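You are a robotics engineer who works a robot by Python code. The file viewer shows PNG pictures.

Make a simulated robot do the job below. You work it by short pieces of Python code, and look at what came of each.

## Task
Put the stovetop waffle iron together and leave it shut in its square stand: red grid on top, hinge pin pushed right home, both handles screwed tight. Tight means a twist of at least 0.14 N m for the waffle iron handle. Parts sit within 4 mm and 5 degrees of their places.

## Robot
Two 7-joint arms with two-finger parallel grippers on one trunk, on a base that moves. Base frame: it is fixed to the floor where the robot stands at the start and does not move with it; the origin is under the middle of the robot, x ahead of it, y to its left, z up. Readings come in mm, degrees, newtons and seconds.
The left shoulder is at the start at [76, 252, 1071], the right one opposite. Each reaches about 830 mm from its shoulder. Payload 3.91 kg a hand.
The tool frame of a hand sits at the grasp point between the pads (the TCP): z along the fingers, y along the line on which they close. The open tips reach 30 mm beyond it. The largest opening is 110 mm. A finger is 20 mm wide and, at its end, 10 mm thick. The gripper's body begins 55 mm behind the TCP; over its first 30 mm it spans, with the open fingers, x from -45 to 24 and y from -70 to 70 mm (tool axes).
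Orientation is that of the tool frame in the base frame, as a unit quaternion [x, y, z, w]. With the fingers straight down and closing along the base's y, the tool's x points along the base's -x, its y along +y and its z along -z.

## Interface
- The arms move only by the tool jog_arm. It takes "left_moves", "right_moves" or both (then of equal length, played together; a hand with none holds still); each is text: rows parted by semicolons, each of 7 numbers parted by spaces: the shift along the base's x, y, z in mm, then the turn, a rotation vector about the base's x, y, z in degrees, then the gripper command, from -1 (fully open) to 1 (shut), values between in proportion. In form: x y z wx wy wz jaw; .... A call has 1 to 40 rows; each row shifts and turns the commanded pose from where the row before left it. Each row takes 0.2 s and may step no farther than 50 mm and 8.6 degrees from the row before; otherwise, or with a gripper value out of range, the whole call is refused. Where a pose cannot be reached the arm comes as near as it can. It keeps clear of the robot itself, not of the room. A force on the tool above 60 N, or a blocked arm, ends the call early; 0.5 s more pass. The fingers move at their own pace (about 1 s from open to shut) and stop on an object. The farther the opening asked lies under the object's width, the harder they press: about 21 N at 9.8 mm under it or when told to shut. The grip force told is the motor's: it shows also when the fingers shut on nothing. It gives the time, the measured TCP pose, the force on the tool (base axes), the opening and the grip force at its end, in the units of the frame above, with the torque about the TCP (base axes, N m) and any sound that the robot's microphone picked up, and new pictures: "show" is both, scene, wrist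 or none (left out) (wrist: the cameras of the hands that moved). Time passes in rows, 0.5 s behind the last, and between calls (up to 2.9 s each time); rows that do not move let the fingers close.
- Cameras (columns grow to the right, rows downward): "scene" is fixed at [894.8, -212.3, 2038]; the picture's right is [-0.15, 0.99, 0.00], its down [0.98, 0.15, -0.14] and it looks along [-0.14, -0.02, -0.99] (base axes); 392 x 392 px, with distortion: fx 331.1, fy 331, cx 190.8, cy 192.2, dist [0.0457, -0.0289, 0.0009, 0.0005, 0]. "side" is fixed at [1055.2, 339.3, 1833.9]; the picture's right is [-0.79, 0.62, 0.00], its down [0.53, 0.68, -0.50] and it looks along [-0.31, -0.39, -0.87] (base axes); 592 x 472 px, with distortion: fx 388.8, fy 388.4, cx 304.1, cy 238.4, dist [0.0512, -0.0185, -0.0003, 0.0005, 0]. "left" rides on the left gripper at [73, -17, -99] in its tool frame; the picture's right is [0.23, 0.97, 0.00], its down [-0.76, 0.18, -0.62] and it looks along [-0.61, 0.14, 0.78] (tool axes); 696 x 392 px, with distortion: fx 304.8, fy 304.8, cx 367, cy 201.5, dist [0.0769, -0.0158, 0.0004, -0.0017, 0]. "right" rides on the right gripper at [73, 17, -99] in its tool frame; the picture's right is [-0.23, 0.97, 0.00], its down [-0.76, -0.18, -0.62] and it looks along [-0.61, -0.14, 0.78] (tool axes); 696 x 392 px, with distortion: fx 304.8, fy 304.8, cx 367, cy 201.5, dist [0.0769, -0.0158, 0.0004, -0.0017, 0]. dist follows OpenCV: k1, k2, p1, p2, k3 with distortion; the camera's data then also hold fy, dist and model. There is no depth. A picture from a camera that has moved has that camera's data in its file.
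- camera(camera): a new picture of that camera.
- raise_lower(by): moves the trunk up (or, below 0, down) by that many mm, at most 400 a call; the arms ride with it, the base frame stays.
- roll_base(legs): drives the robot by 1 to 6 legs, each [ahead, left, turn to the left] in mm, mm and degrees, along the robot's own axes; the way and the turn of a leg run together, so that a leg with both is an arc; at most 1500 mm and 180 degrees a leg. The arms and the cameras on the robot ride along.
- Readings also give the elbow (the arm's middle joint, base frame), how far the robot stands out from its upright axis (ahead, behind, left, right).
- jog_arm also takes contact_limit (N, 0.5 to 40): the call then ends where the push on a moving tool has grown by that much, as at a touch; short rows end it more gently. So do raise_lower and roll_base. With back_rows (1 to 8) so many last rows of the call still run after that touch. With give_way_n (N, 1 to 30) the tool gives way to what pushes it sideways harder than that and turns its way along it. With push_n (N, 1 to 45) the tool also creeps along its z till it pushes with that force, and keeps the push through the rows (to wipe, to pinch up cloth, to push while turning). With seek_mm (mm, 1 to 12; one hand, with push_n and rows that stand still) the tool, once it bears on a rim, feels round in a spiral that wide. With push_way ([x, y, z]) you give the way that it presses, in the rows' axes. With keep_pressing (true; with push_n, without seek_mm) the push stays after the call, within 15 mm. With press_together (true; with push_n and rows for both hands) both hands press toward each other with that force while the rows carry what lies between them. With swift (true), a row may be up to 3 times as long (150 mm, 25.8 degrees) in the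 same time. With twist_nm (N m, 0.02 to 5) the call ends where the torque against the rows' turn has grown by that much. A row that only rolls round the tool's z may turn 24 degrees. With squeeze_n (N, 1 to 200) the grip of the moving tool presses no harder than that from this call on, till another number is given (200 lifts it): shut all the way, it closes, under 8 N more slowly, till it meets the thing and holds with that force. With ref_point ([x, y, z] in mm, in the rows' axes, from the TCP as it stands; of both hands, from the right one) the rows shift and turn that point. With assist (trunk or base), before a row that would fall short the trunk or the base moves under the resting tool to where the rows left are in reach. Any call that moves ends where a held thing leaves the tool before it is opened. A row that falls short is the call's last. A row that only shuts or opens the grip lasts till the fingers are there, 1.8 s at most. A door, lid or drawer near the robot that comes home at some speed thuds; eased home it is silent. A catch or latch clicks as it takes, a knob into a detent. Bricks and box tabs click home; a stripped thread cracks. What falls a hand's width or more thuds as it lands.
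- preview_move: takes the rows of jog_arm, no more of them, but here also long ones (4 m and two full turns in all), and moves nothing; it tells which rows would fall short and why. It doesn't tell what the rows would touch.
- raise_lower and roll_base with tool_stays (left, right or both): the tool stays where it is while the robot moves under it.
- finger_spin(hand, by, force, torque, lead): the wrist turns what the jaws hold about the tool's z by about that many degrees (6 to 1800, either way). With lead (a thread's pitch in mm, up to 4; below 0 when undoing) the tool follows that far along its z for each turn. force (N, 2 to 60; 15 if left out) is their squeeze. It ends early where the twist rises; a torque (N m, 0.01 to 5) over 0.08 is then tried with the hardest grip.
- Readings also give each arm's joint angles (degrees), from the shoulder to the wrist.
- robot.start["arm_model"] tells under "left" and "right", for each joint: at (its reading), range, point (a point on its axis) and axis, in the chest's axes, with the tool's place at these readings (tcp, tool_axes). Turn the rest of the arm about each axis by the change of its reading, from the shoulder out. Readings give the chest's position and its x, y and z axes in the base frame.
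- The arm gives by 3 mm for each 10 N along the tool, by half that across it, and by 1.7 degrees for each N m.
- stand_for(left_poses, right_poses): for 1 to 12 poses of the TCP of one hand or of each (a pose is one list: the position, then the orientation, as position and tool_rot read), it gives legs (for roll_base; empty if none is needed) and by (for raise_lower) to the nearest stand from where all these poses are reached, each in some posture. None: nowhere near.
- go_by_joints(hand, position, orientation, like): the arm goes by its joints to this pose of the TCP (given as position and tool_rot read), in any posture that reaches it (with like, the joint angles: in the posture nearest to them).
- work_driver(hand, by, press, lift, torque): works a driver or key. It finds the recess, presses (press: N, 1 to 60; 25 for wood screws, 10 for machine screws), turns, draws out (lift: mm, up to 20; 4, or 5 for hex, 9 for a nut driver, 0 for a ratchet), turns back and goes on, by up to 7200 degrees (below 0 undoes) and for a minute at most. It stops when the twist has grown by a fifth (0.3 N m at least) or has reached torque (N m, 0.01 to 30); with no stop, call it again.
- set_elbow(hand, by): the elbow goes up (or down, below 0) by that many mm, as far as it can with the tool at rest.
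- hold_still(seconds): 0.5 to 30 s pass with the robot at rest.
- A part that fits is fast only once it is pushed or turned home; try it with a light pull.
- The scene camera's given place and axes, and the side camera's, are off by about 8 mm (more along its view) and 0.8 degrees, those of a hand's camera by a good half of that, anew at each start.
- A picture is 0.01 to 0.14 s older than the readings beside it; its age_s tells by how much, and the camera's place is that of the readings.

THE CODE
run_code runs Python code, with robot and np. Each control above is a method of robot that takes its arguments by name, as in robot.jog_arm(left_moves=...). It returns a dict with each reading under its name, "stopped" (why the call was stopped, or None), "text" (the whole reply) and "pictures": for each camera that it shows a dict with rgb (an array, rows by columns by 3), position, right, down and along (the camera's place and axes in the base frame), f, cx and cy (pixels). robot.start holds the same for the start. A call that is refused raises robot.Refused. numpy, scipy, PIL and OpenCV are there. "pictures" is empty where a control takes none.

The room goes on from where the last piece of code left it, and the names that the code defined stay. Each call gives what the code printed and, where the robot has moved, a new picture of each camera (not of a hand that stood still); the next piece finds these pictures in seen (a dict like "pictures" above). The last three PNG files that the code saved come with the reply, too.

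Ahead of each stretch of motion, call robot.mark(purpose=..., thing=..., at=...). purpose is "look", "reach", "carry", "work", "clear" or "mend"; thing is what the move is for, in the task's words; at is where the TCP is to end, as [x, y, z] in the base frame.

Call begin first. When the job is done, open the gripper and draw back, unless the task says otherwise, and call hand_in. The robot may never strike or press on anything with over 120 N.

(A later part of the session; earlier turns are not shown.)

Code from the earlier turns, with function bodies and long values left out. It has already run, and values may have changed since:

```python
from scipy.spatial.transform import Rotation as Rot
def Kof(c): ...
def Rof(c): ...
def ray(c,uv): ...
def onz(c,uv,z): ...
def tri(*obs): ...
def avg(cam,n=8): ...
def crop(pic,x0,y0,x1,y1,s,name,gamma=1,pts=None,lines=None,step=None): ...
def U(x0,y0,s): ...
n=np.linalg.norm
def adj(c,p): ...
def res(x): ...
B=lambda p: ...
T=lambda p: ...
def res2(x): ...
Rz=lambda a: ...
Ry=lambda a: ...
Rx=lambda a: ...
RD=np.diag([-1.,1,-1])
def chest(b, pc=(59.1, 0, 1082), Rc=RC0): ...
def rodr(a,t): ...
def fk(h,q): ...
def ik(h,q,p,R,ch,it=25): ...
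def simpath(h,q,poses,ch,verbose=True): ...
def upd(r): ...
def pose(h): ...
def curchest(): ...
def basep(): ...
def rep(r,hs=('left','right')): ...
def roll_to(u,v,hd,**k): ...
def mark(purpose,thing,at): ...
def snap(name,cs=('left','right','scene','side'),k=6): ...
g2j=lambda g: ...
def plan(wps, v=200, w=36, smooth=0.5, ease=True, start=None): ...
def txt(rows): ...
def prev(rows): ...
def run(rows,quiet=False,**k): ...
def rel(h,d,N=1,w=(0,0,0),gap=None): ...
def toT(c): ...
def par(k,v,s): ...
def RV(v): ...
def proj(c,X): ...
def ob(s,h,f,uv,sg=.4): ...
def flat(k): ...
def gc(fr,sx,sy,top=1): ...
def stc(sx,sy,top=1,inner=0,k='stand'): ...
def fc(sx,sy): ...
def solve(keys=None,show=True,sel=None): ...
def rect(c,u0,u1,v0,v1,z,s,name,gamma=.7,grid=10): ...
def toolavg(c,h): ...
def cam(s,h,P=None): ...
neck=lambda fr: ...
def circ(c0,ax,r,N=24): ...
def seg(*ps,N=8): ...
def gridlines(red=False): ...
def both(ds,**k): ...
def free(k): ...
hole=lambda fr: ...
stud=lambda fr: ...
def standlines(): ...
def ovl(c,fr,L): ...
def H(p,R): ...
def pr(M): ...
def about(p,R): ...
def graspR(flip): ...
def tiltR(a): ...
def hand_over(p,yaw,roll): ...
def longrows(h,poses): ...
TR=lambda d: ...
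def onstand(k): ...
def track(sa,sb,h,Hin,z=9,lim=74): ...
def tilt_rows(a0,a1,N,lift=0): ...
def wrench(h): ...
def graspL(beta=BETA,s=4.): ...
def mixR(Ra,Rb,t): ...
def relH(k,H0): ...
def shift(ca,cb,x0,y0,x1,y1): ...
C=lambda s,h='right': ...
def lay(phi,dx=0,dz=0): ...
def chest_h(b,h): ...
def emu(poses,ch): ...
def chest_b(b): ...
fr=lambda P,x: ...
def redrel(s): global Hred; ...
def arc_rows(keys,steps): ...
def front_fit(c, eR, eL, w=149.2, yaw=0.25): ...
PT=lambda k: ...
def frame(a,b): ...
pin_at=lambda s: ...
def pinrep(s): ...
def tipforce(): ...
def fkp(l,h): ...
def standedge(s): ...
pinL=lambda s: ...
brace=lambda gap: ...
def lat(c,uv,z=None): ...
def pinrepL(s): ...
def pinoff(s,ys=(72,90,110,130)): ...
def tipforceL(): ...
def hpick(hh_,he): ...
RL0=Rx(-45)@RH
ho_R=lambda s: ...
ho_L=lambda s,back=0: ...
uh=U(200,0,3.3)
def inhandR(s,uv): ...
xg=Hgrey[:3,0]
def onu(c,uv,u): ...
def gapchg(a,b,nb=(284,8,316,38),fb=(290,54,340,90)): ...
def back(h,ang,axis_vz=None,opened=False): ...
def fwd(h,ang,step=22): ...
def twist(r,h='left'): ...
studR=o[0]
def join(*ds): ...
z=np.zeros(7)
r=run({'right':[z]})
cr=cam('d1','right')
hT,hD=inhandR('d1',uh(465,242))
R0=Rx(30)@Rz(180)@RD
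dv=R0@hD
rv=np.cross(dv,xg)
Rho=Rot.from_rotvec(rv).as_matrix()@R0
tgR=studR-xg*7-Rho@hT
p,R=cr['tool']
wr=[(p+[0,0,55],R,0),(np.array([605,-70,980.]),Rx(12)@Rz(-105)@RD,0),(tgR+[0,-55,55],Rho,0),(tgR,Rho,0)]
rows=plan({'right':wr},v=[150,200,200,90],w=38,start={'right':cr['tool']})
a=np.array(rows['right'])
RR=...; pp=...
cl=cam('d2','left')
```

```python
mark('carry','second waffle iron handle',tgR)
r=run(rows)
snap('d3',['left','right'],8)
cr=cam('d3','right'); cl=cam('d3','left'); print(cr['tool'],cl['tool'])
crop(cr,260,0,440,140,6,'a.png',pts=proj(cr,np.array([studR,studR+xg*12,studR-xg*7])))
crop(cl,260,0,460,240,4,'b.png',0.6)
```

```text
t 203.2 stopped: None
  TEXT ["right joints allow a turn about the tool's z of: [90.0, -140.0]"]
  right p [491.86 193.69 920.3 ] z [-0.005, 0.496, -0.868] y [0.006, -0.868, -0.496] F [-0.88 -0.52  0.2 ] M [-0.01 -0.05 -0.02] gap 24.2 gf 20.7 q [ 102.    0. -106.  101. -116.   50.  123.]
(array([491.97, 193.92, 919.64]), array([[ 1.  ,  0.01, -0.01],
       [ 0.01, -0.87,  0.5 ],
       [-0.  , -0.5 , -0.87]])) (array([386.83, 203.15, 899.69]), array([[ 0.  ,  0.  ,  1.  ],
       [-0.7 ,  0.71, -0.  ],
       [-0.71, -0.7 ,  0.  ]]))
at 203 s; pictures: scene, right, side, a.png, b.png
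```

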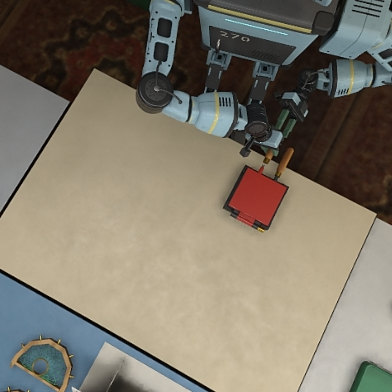

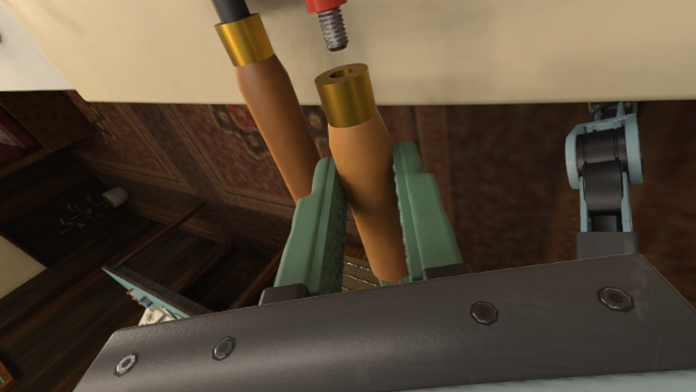

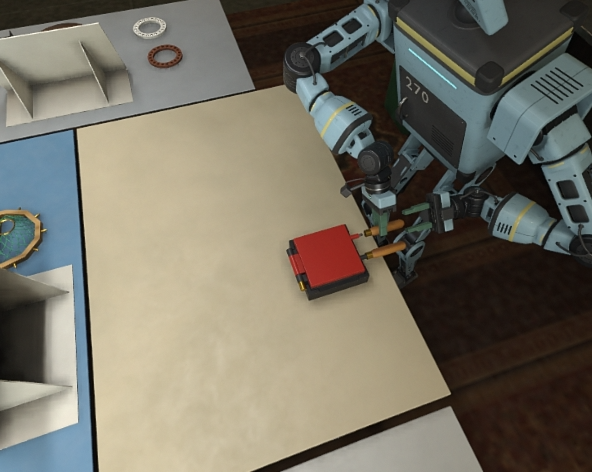

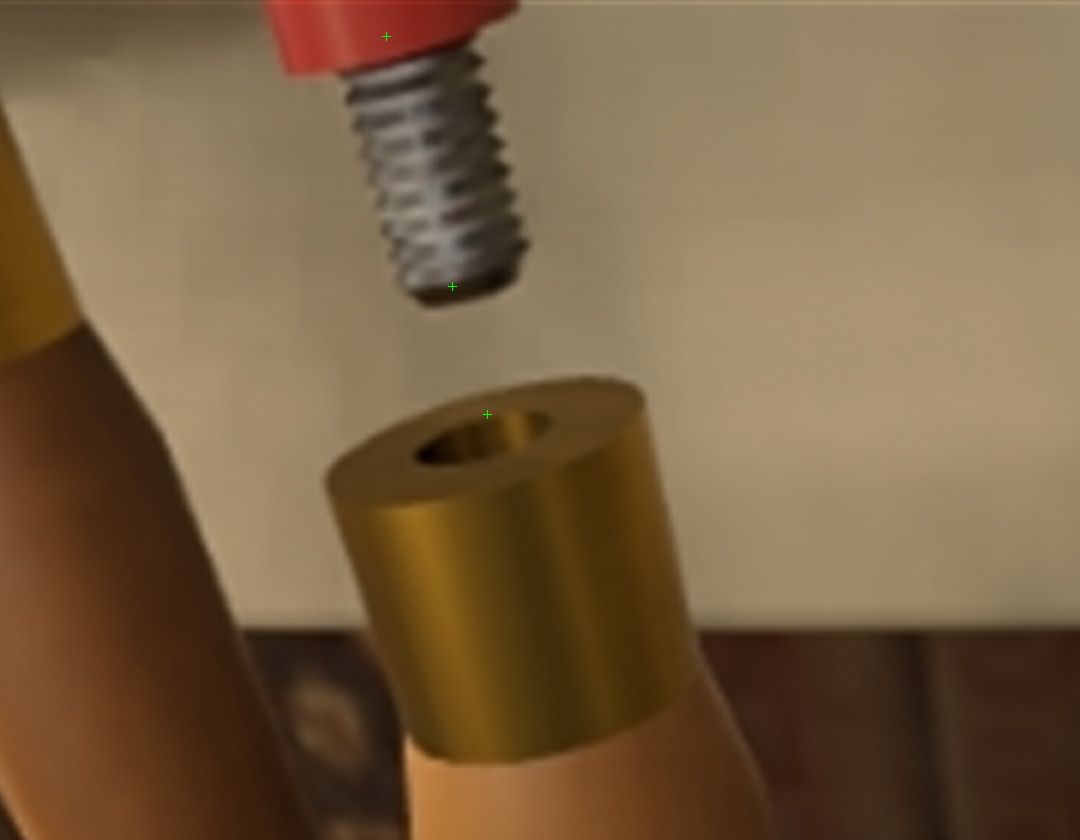

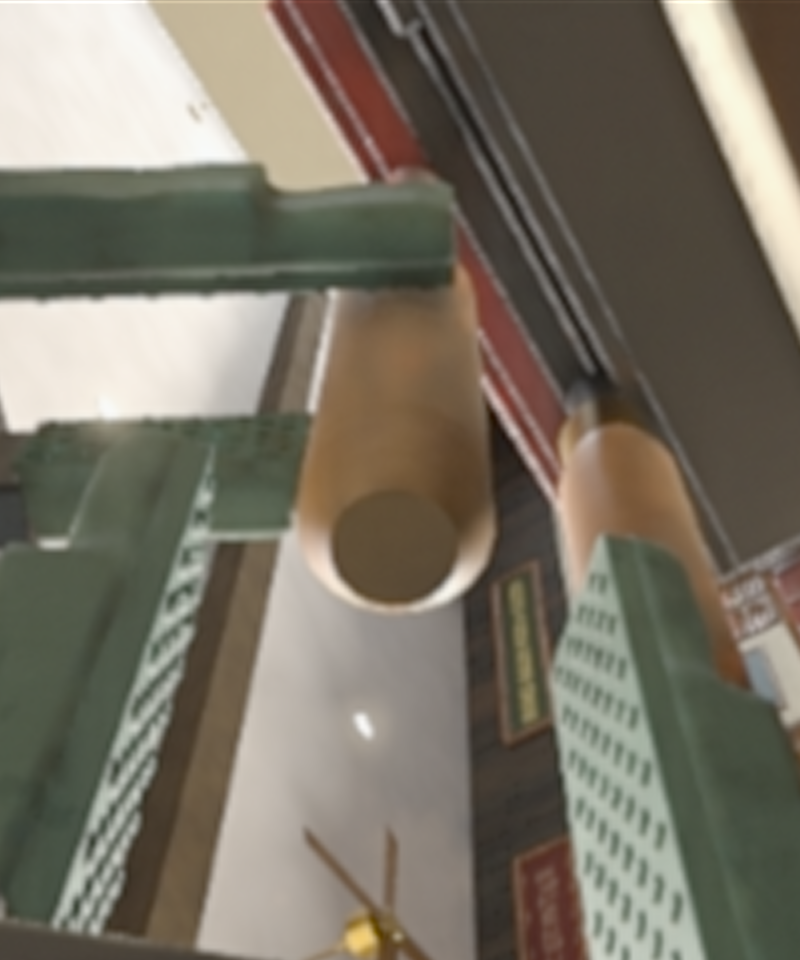

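```python
u6=U(260,0,6); u4=U(260,0,4)
sR,e=tri((cr,u6(468,285)),(cam('d2','left'),U(320,20,10)(420,420))); print('stud',sR,e)
p,R=cr['tool']; bore=p+R@hT; end=p+R@(hT-hD*115.3); print('bore',bore,'end',end, proj(cr,bore),u6(484,437))
eL=onu(cl,u4(394,547),end[0]); print('end by left cam',eL)
# the same measure for the first handle
c0l=cam('c1','left'); print('first: end',onu(c0l,u4(387,780),424.0),'tool',c0l['tool'][0], 'right',cam('c1','right')['tool'][0])
# size check
a,b=onu(cl,u4(332,547),end[0]),onu(cl,u4(457,547),end[0]); print(n(a-b))
a,b=onu(c0l,u4(302,780),424.0),onu(c0l,u4(473,780),424.0); print(n(a-b))
```

```text
stud [545.9  203.47 900.31] [0.3, 0.3]
bore [537.93 204.04 902.25] end [422.64 203.61 901.69] [[340.91  73.33]] (340.6666666666667, 72.83333333333333)
end by left cam [422.64 203.79 900.38]
first: end [424.  261.2 886.3] tool [436.09 261.75 886.98] right [494.52 251.78 905.29]
14.995261043169283
15.197711214687574
at 203 s; pictures: none, as the robot has not moved
```

```python
tgL=np.array([435.5,204.1,901.0])
mark('reach','second waffle iron handle',tgL)
rows=plan({'left':[(tgL,Rz(0.25)@RL0,38)]},v=70,start={'left':cl['tool']})
print(prev(rows))
r=run(rows)
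snap('d4',['left','right'],8)
cr=cam('d4','right'); cl=cam('d4','left'); print(cr['tool'][0],cl['tool'])
crop(cl,260,0,460,240,4,'b.png',0.6)
crop(cam('c1','left'),260,0,460,240,4,'a.png',0.6)
```

```text
every row is in reach
t 204.8 stopped: None
  TEXT ["left joints allow a turn about the tool's z of: [320.0, -20.0]"]
  left p [436.91 204.15 902.3 ] z [1.0, 0.002, -0.001] y [-0.002, 0.711, -0.704] F [-0.37 -0.45 -0.4 ] M [ 0.01 -0.02  0.01] gap 39.3 gf 0.1 q [  9.  55. -64. 132. -84. -59. 148.]
[492.06 193.85 919.98] (array([437.24, 204.4 , 902.23]), array([[ 0.  , -0.  ,  1.  ],
       [-0.7 ,  0.71,  0.  ],
       [-0.71, -0.7 , -0.  ]]))
at 205 s; pictures: scene, left, side, b.png, a.png
```

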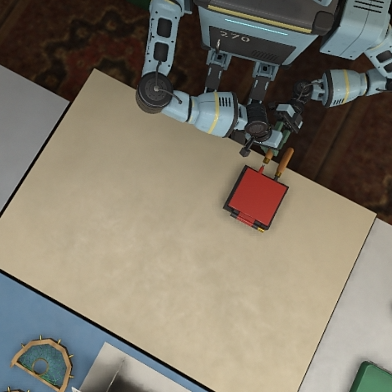

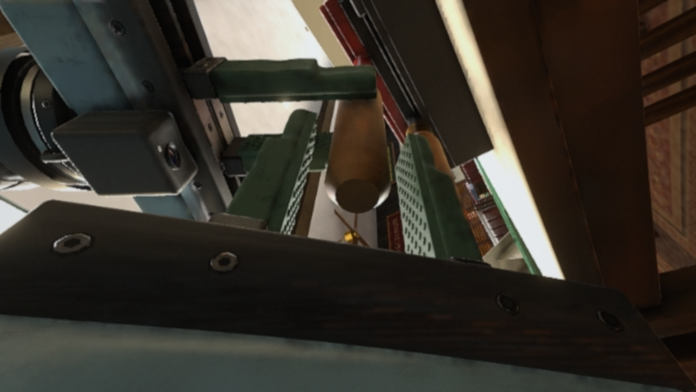

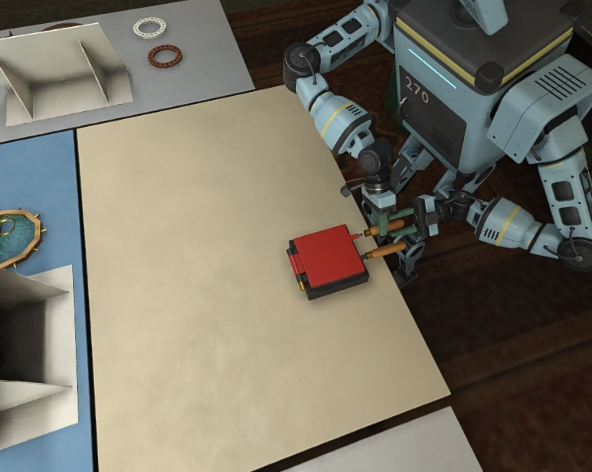

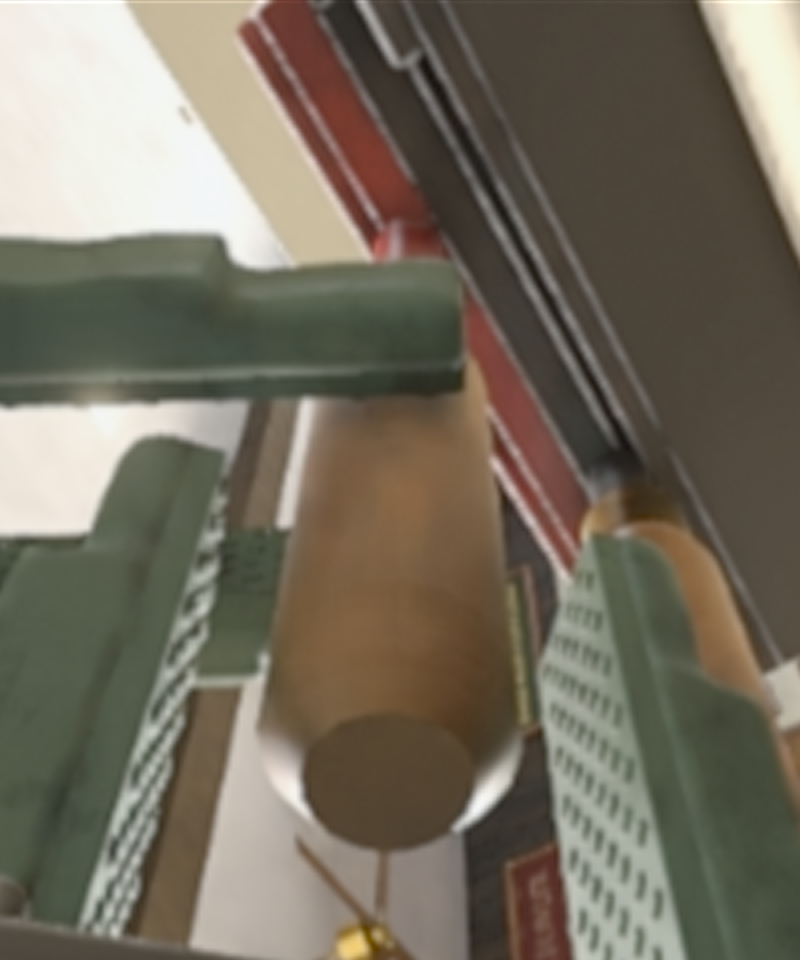

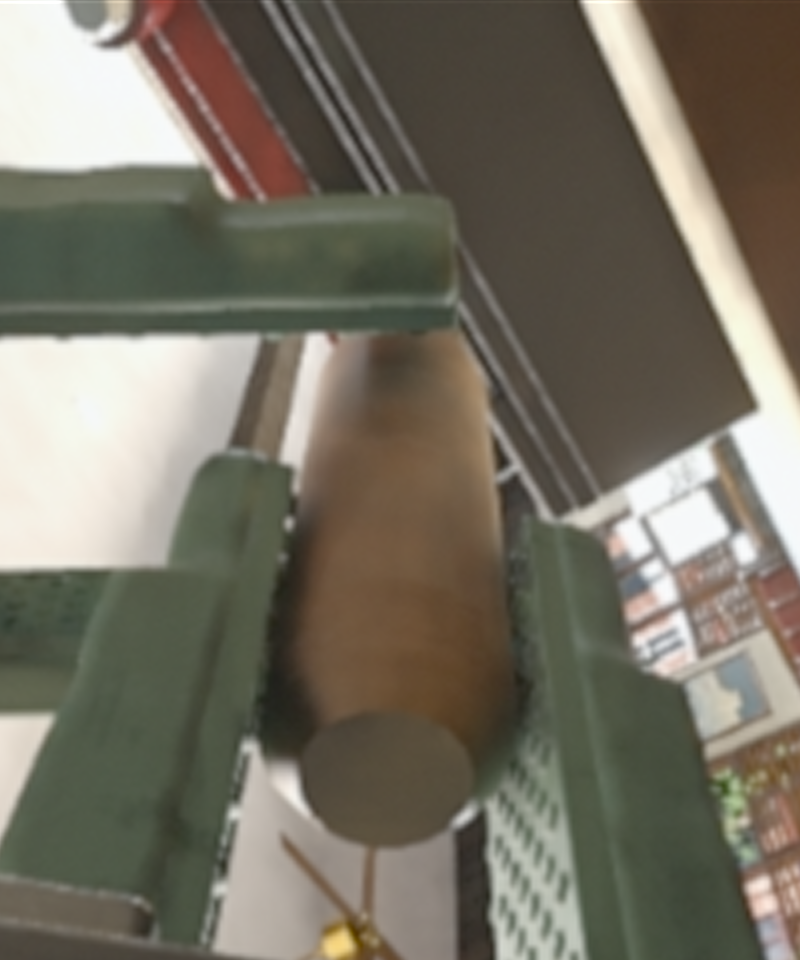

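```python
z=np.zeros(7); z[6]=1
r=run({'left':[z]})
assert 22<r['left_finger_gap']<26
mark('clear','second waffle iron handle',np.array([510,133,975.]))
r=run({'right':rel('right',[0,0,0],1,gap=38)})
snap('d5',['left','right'],4)
p,R=pose('right')
rows=plan({'right':[(p-R[:,2]*32,R,38),(np.array([510,133,975.]),R,44)]},v=120)
pv=prev(rows); print(pv); assert 'every row' in pv
r=run(rows)
snap('d6',['left','right'],8)
cr=cam('d6','right'); cl=cam('d6','left'); print(cl['tool'])
crop(cam('d5','right'),260,0,440,140,6,'c.png')
crop(cr,254,0,374,125,8,'a.png')
crop(cl,291,24,431,154,7,'b.png',0.5)
```

```text
t 205.3 stopped: None
  TEXT ["left joints allow a turn about the tool's z of: [320.0, -20.0]"]
  left p [436.88 204.25 902.2 ] z [1.0, 0.002, -0.001] y [-0.002, 0.711, -0.704] F [-0.4  -0.36 -0.4 ] M [-0.01 -0.    0.  ] gap 24.5 gf 21.0 q [  9.  55. -64. 132. -84. -59. 148.]
t 205.9 stopped: None
  TEXT ["right joints allow a turn about the tool's z of: [90.0, -140.0]"]
  right p [491.98 193.63 920.7 ] z [-0.005, 0.496, -0.868] y [0.006, -0.868, -0.496] F [-0.47 -0.48  0.1 ] M [-0.06 -0.01 -0.01] gap 37.8 gf 0.0 q [ 102.    0. -106.  101. -116.   50.  123.]
every row is in reach
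t 207.6 stopped: None
  TEXT ["right joints allow a turn about the tool's z of: [90.0, -230.0]"]
  right p [510.8 132.4 974.1] z [-0.003, 0.5, -0.866] y [0.006, -0.866, -0.5] F [ 0.39 -0.5  -0.3 ] M [-0.01  0.02  0.06] gap 43.4 gf 0.2 q [ 109.   12. -103.  114. -110.   52.  122.]
(array([437.06, 204.49, 901.87]), array([[ 0.  , -0.  ,  1.  ],
       [-0.7 ,  0.71,  0.  ],
       [-0.71, -0.7 , -0.  ]]))
at 208 s; pictures: scene, right, left, side, c.png, a.png, b.png
```

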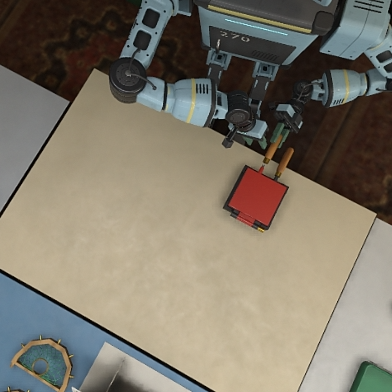

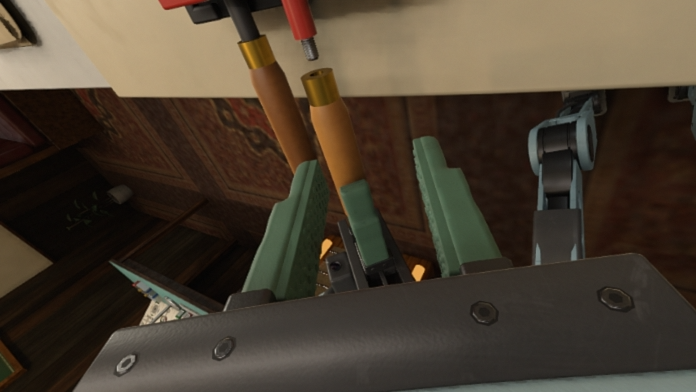

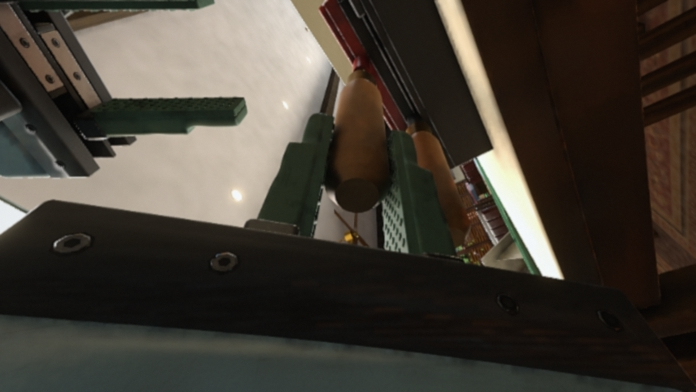

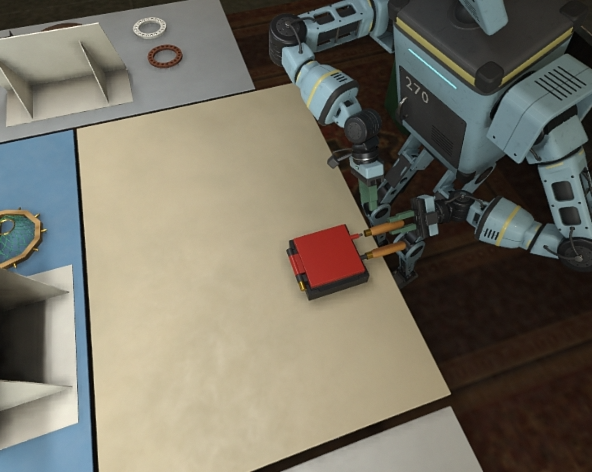

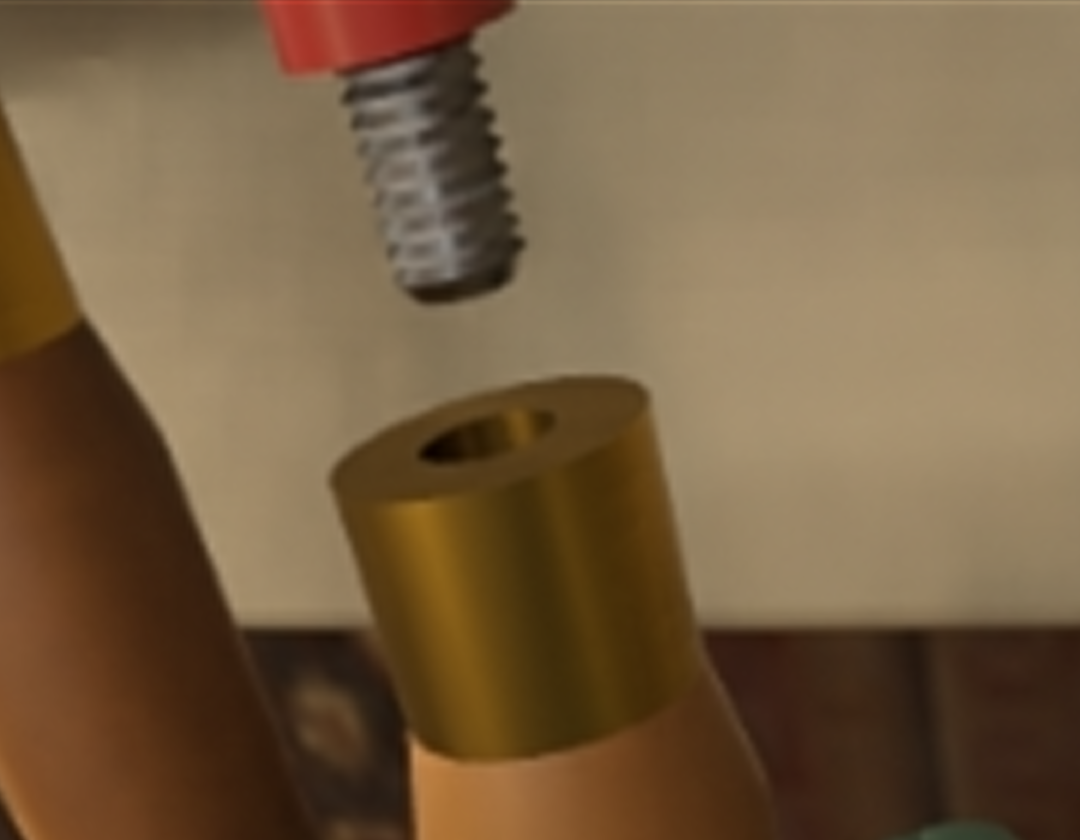

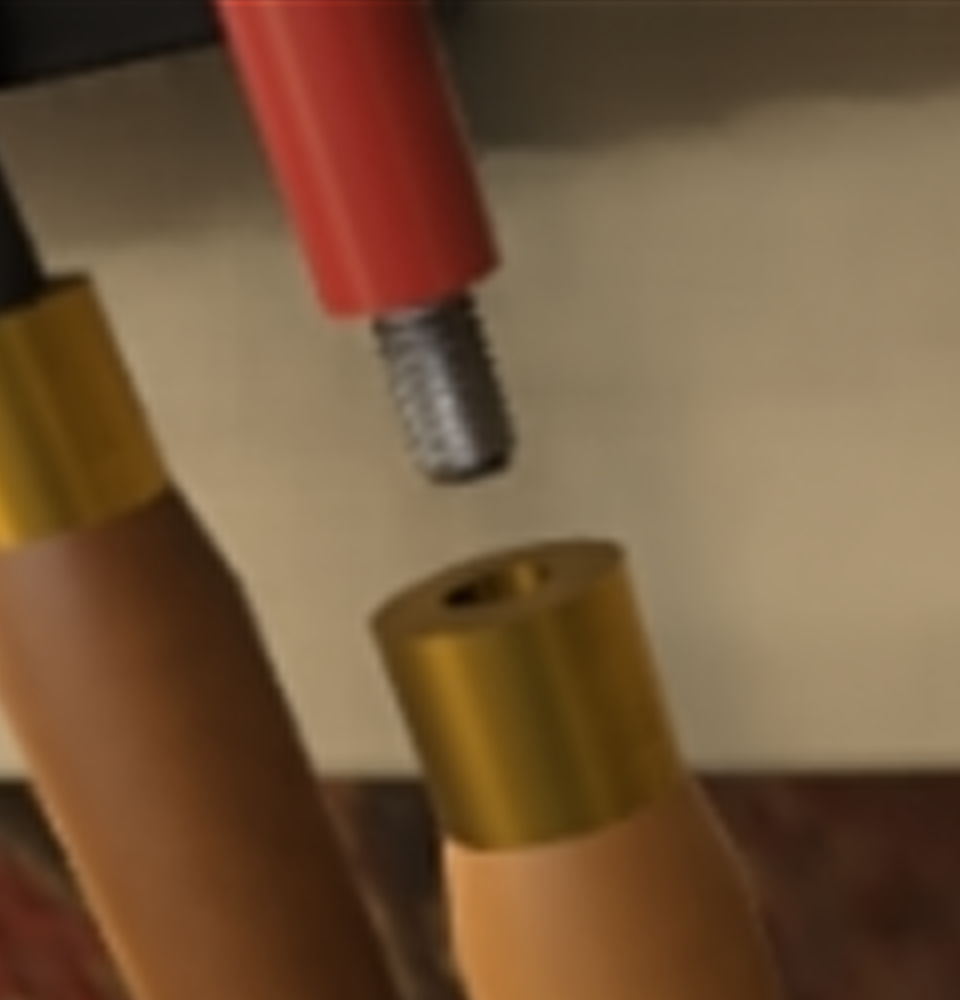

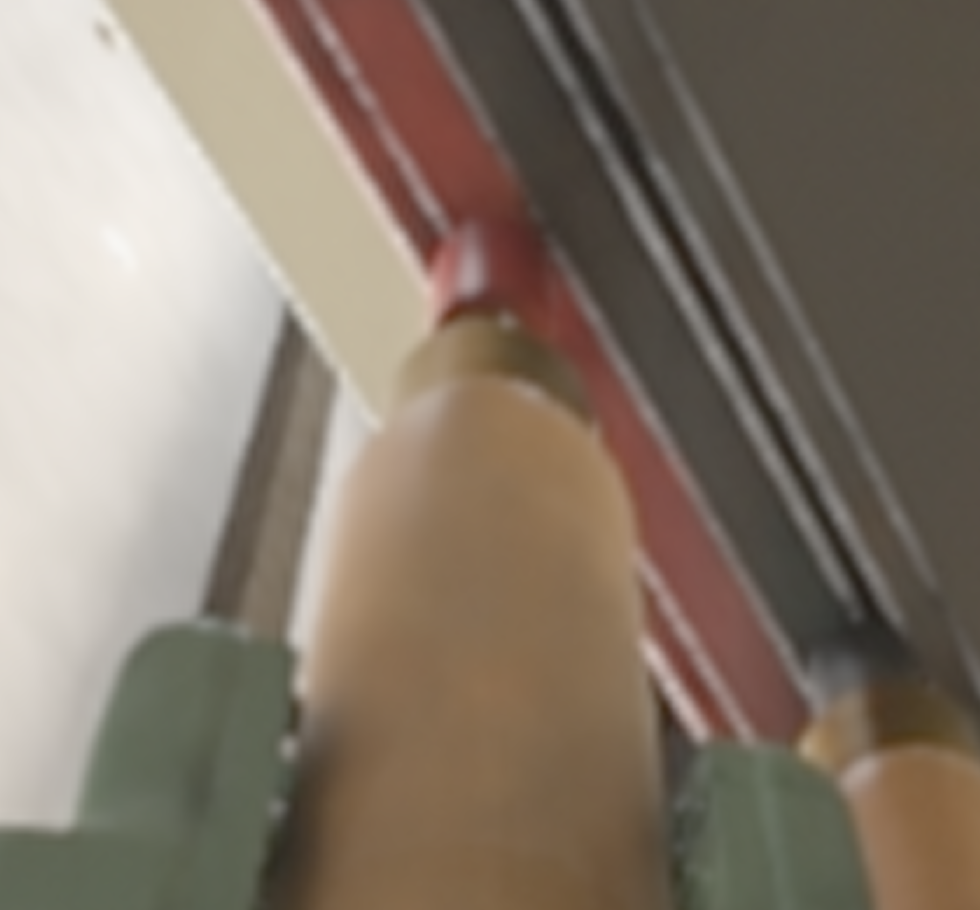

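```python
mark('carry','second waffle iron handle',np.array([453,204,901.]))
rows={'left':rel('left',[5,-0.5,-0.8],1)+rel('left',[12,0,0],10)}
r=run(rows,contact_limit=3)
snap('d7',['left','right'],4)
cr=cam('d7','right'); cl=cam('d7','left')
crop(cr,254,0,374,125,8,'a.png')
print(cl['tool'])
```

```text
t 210.3 stopped: stopped in row 11 (left hand): the force on the tool changed by as much as was asked; the commanded pose now lies on the row's line, as far along as the tool got
  TEXT ["left joints allow a turn about the tool's z of: [320.0, -20.0]", "stopped in row 11 (left hand): the force on the tool changed by as much as was asked; the commanded pose now lies on the row's line, as far along as the tool got"]
  left p [449.78 202.88 901.5 ] z [1.0, 0.002, -0.001] y [-0.002, 0.711, -0.704] F [ 1.11 -0.14  0.6 ] M [-0.04 -0.01  0.02] gap 24.3 gf 21.3 q [ 11.  53. -62. 131. -82. -58. 148.]
(array([450.75, 203.07, 901.42]), array([[ 0.  , -0.  ,  1.  ],
       [-0.7 ,  0.71,  0.  ],
       [-0.71, -0.7 , -0.  ]]))
at 210 s; pictures: scene, left, side, a.png
```

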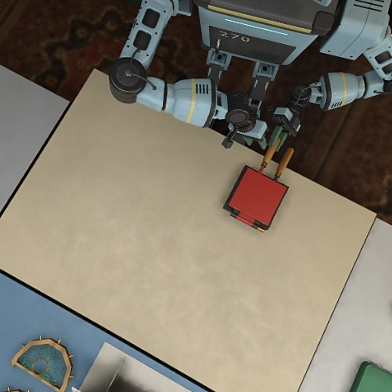

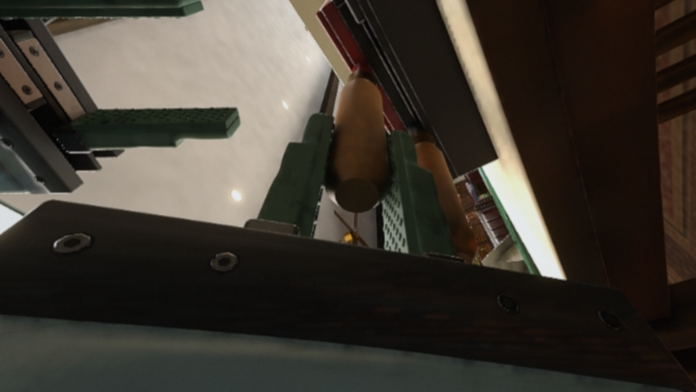

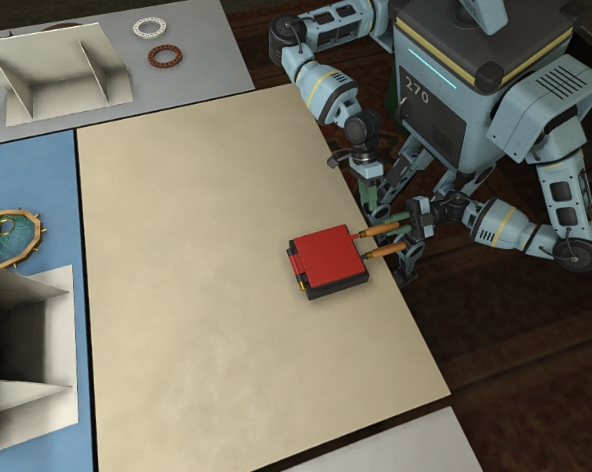

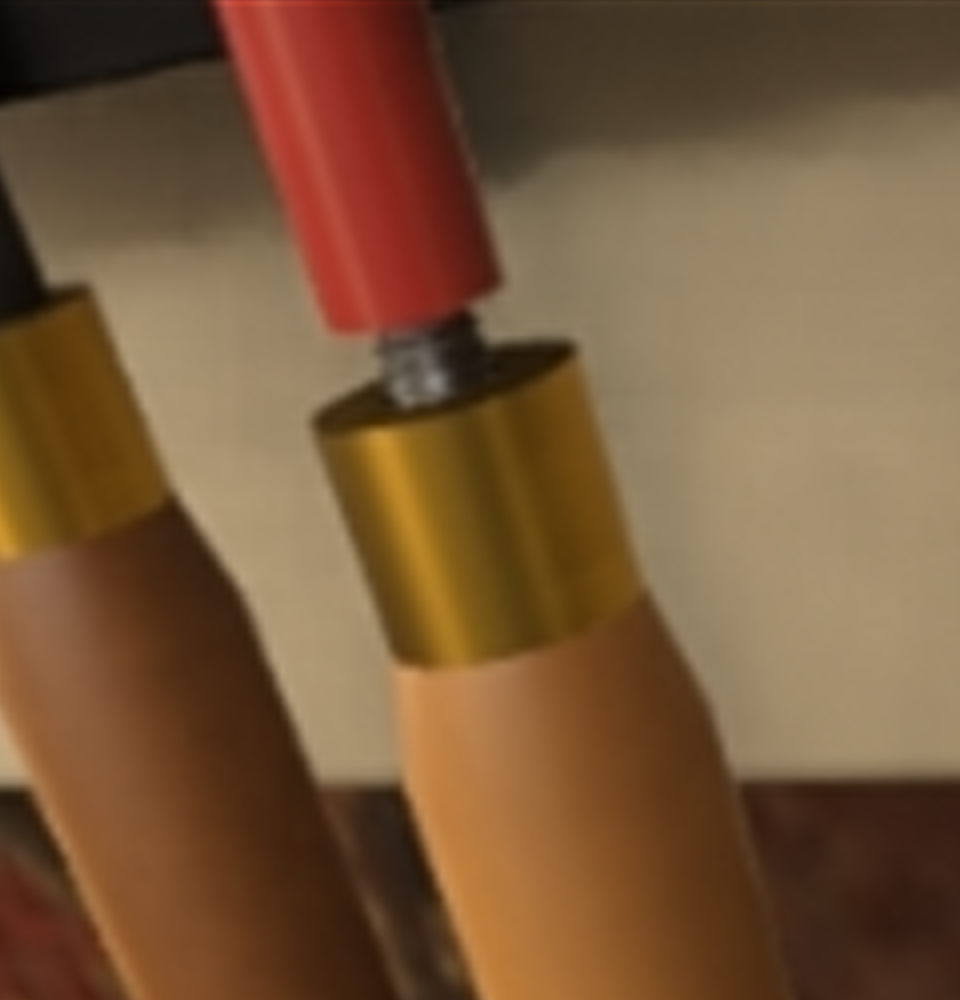

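```python
mark('work','second waffle iron handle',np.array([457,203.5,901.]))
rows=fwd('left',302); pv=prev(rows); print(pv); assert 'every row' in pv
r=run(rows,push_n=2.5,twist_nm=0.12)
snap('d8',['left','right'],4)
cr=cam('d8','right'); cl=cam('d8','left')
crop(cr,254,0,374,125,8,'a.png')
print(cl['tool'])
```

```text
every row is in reach
t 214.3 stopped: None
  TEXT ["left joints allow a turn about the tool's z of: [20.0, -330.0]"]
  left p [452.95 204.1  902.  ] z [1.0, 0.005, -0.001] y [-0.0, -0.22, -0.976] F [0.37 0.45 0.1 ] M [-0.02 -0.02  0.04] gap 24.3 gf 20.9 q [  15.   54.  -67.  131.  -81.  -61. -154.]
(array([453.78, 203.64, 902.  ]), array([[ 0.01,  0.  ,  1.  ],
       [-0.98, -0.22,  0.01],
       [ 0.22, -0.98, -0.  ]]))
at 214 s; pictures: scene, left, side, a.png
```

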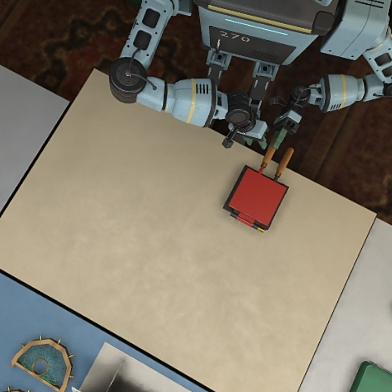

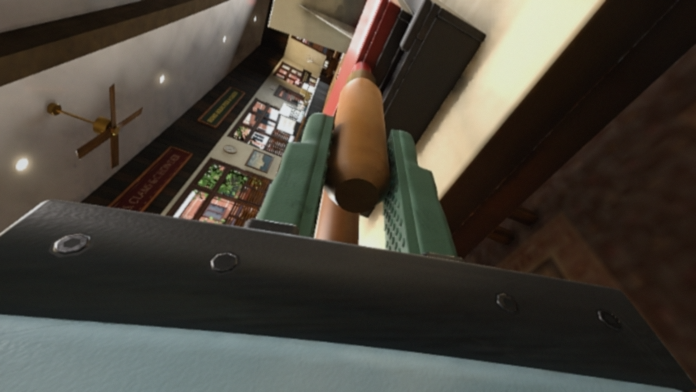

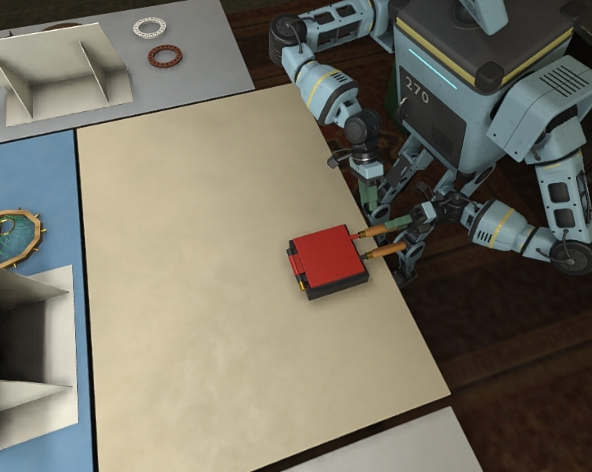

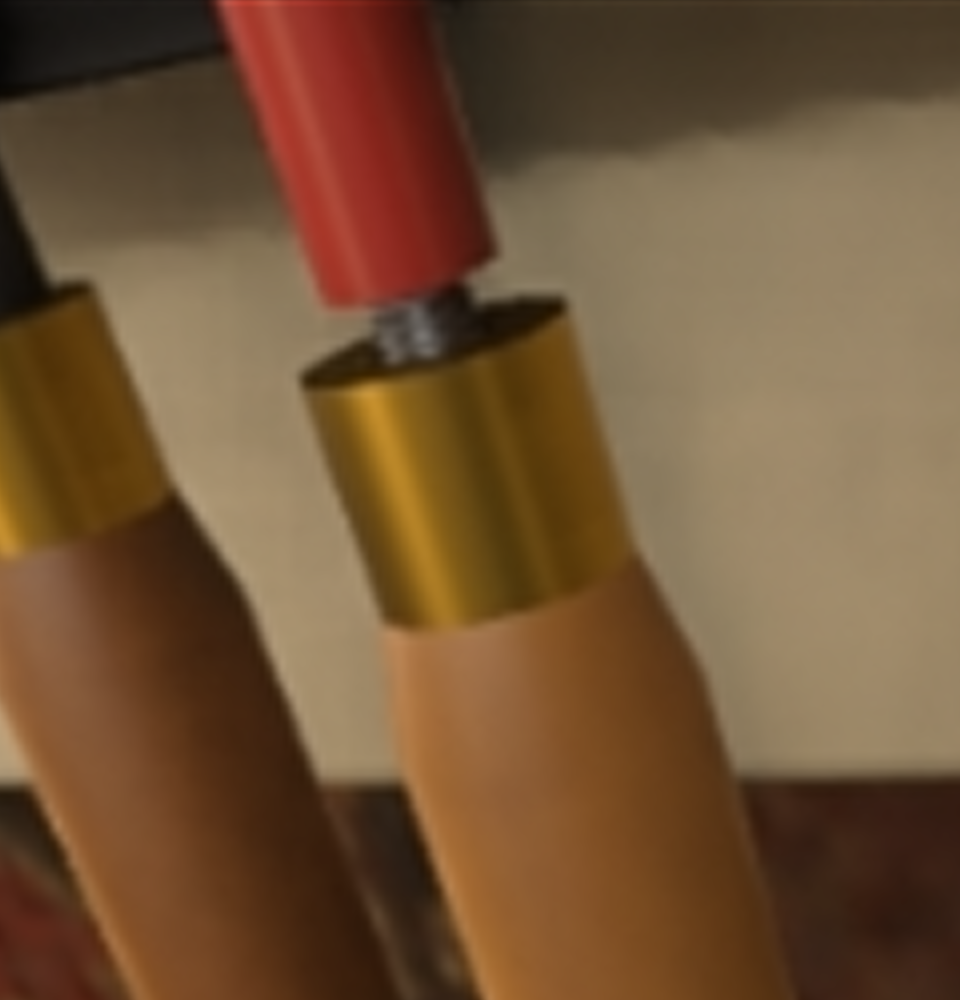

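```python
crop(cam('d8','left'),320,0,500,120,6,'a.png',0.6)
crop(cam('d6','right'),140,0,340,80,6,'b.png',0.7)
crop(cam('d8','right'),140,0,340,80,6,'c.png',0.7)
```

```text
at 214 s; pictures: a.png, b.png, c.png
```

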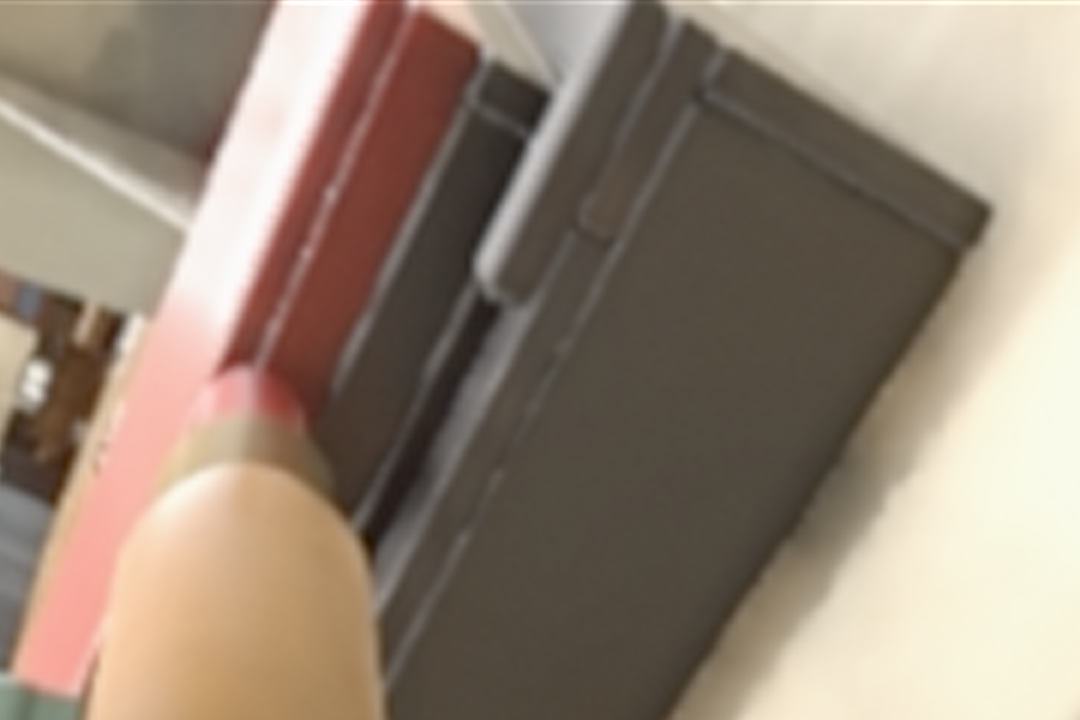

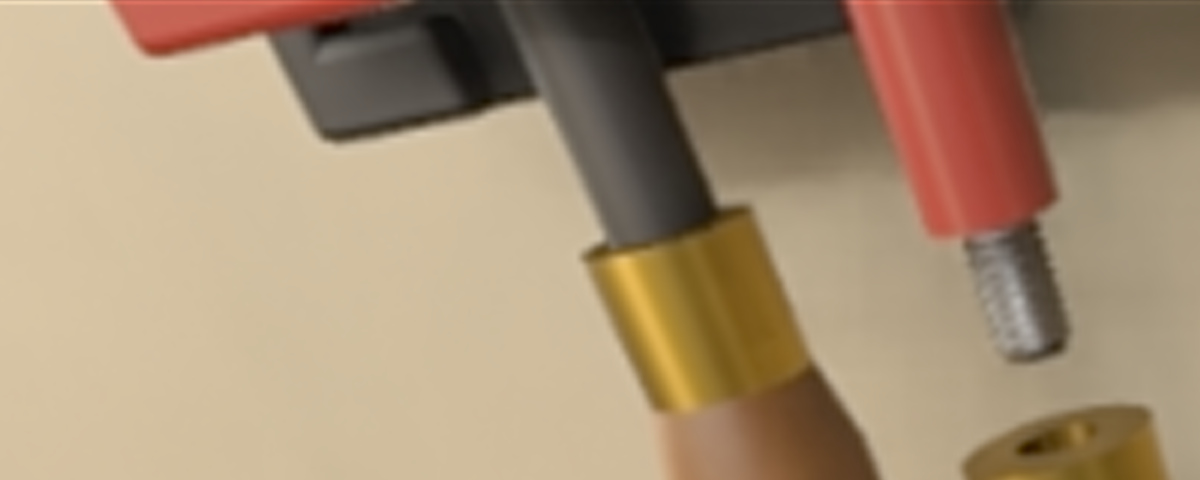

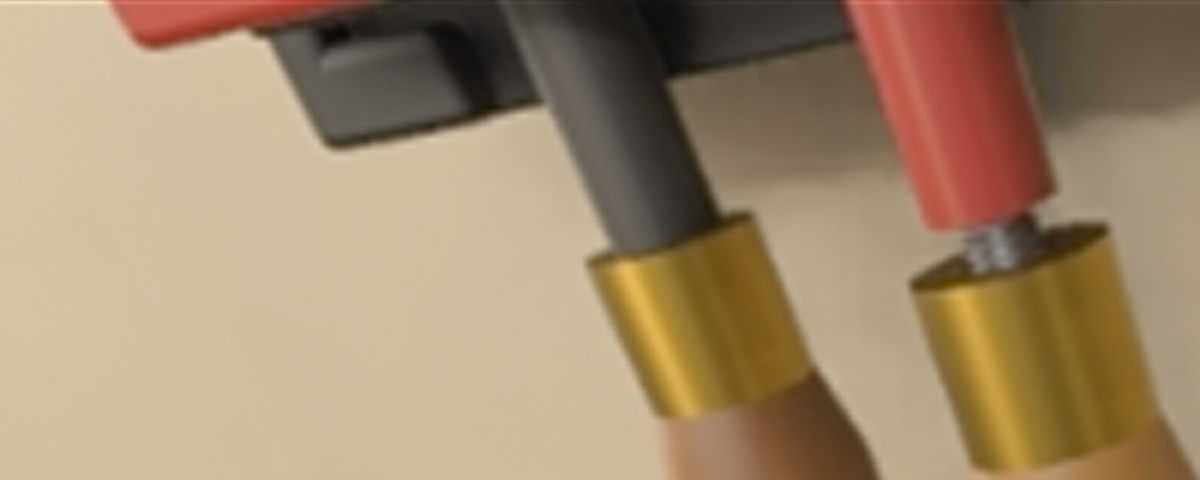

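```python
rows=back('left',302,(0,-0.7)); pv=prev(rows); print(pv); assert 'every row' in pv
r=run(rows)
assert not r['stopped']
rows=fwd('left',302); pv=prev(rows); print(pv); assert 'every row' in pv
r=run(rows,twist_nm=0.12)
snap('d9',['left','right'],4)
cr=cam('d9','right'); cl=cam('d9','left')
crop(cr,140,0,340,80,6,'a.png',0.7)
crop(cl,320,0,500,120,6,'b.png',0.6)
print(cl['tool'])
```

```text
every row is in reach
t 218.6 stopped: None
  TEXT ["left joints allow a turn about the tool's z of: [320.0, -20.0]"]
  left p [453.18 201.96 899.8 ] z [1.0, 0.007, 0.001] y [-0.004, 0.708, -0.706] F [-0.02 -0.85  2.5 ] M [-0.04 -0.04  0.02] gap 24.3 gf 21.1 q [  4.  50. -53. 130. -84. -52. 147.]
every row is in reach
t 221.7 stopped: None
  TEXT ["left joints allow a turn about the tool's z of: [20.0, -330.0]"]
  left p [453.14 202.37 900.5 ] z [1.0, 0.0, -0.0] y [-0.0, -0.222, -0.975] F [ 0.92 -0.2   2.1 ] M [ 0.    0.05 -0.02] gap 24.3 gf 20.5 q [  16.   54.  -67.  131.  -81.  -60. -154.]
(array([453.98, 202.41, 901.  ]), array([[ 0.  ,  0.  ,  1.  ],
       [-0.98, -0.22,  0.  ],
       [ 0.22, -0.98,  0.  ]]))
at 222 s; pictures: scene, side, a.png, b.png
```

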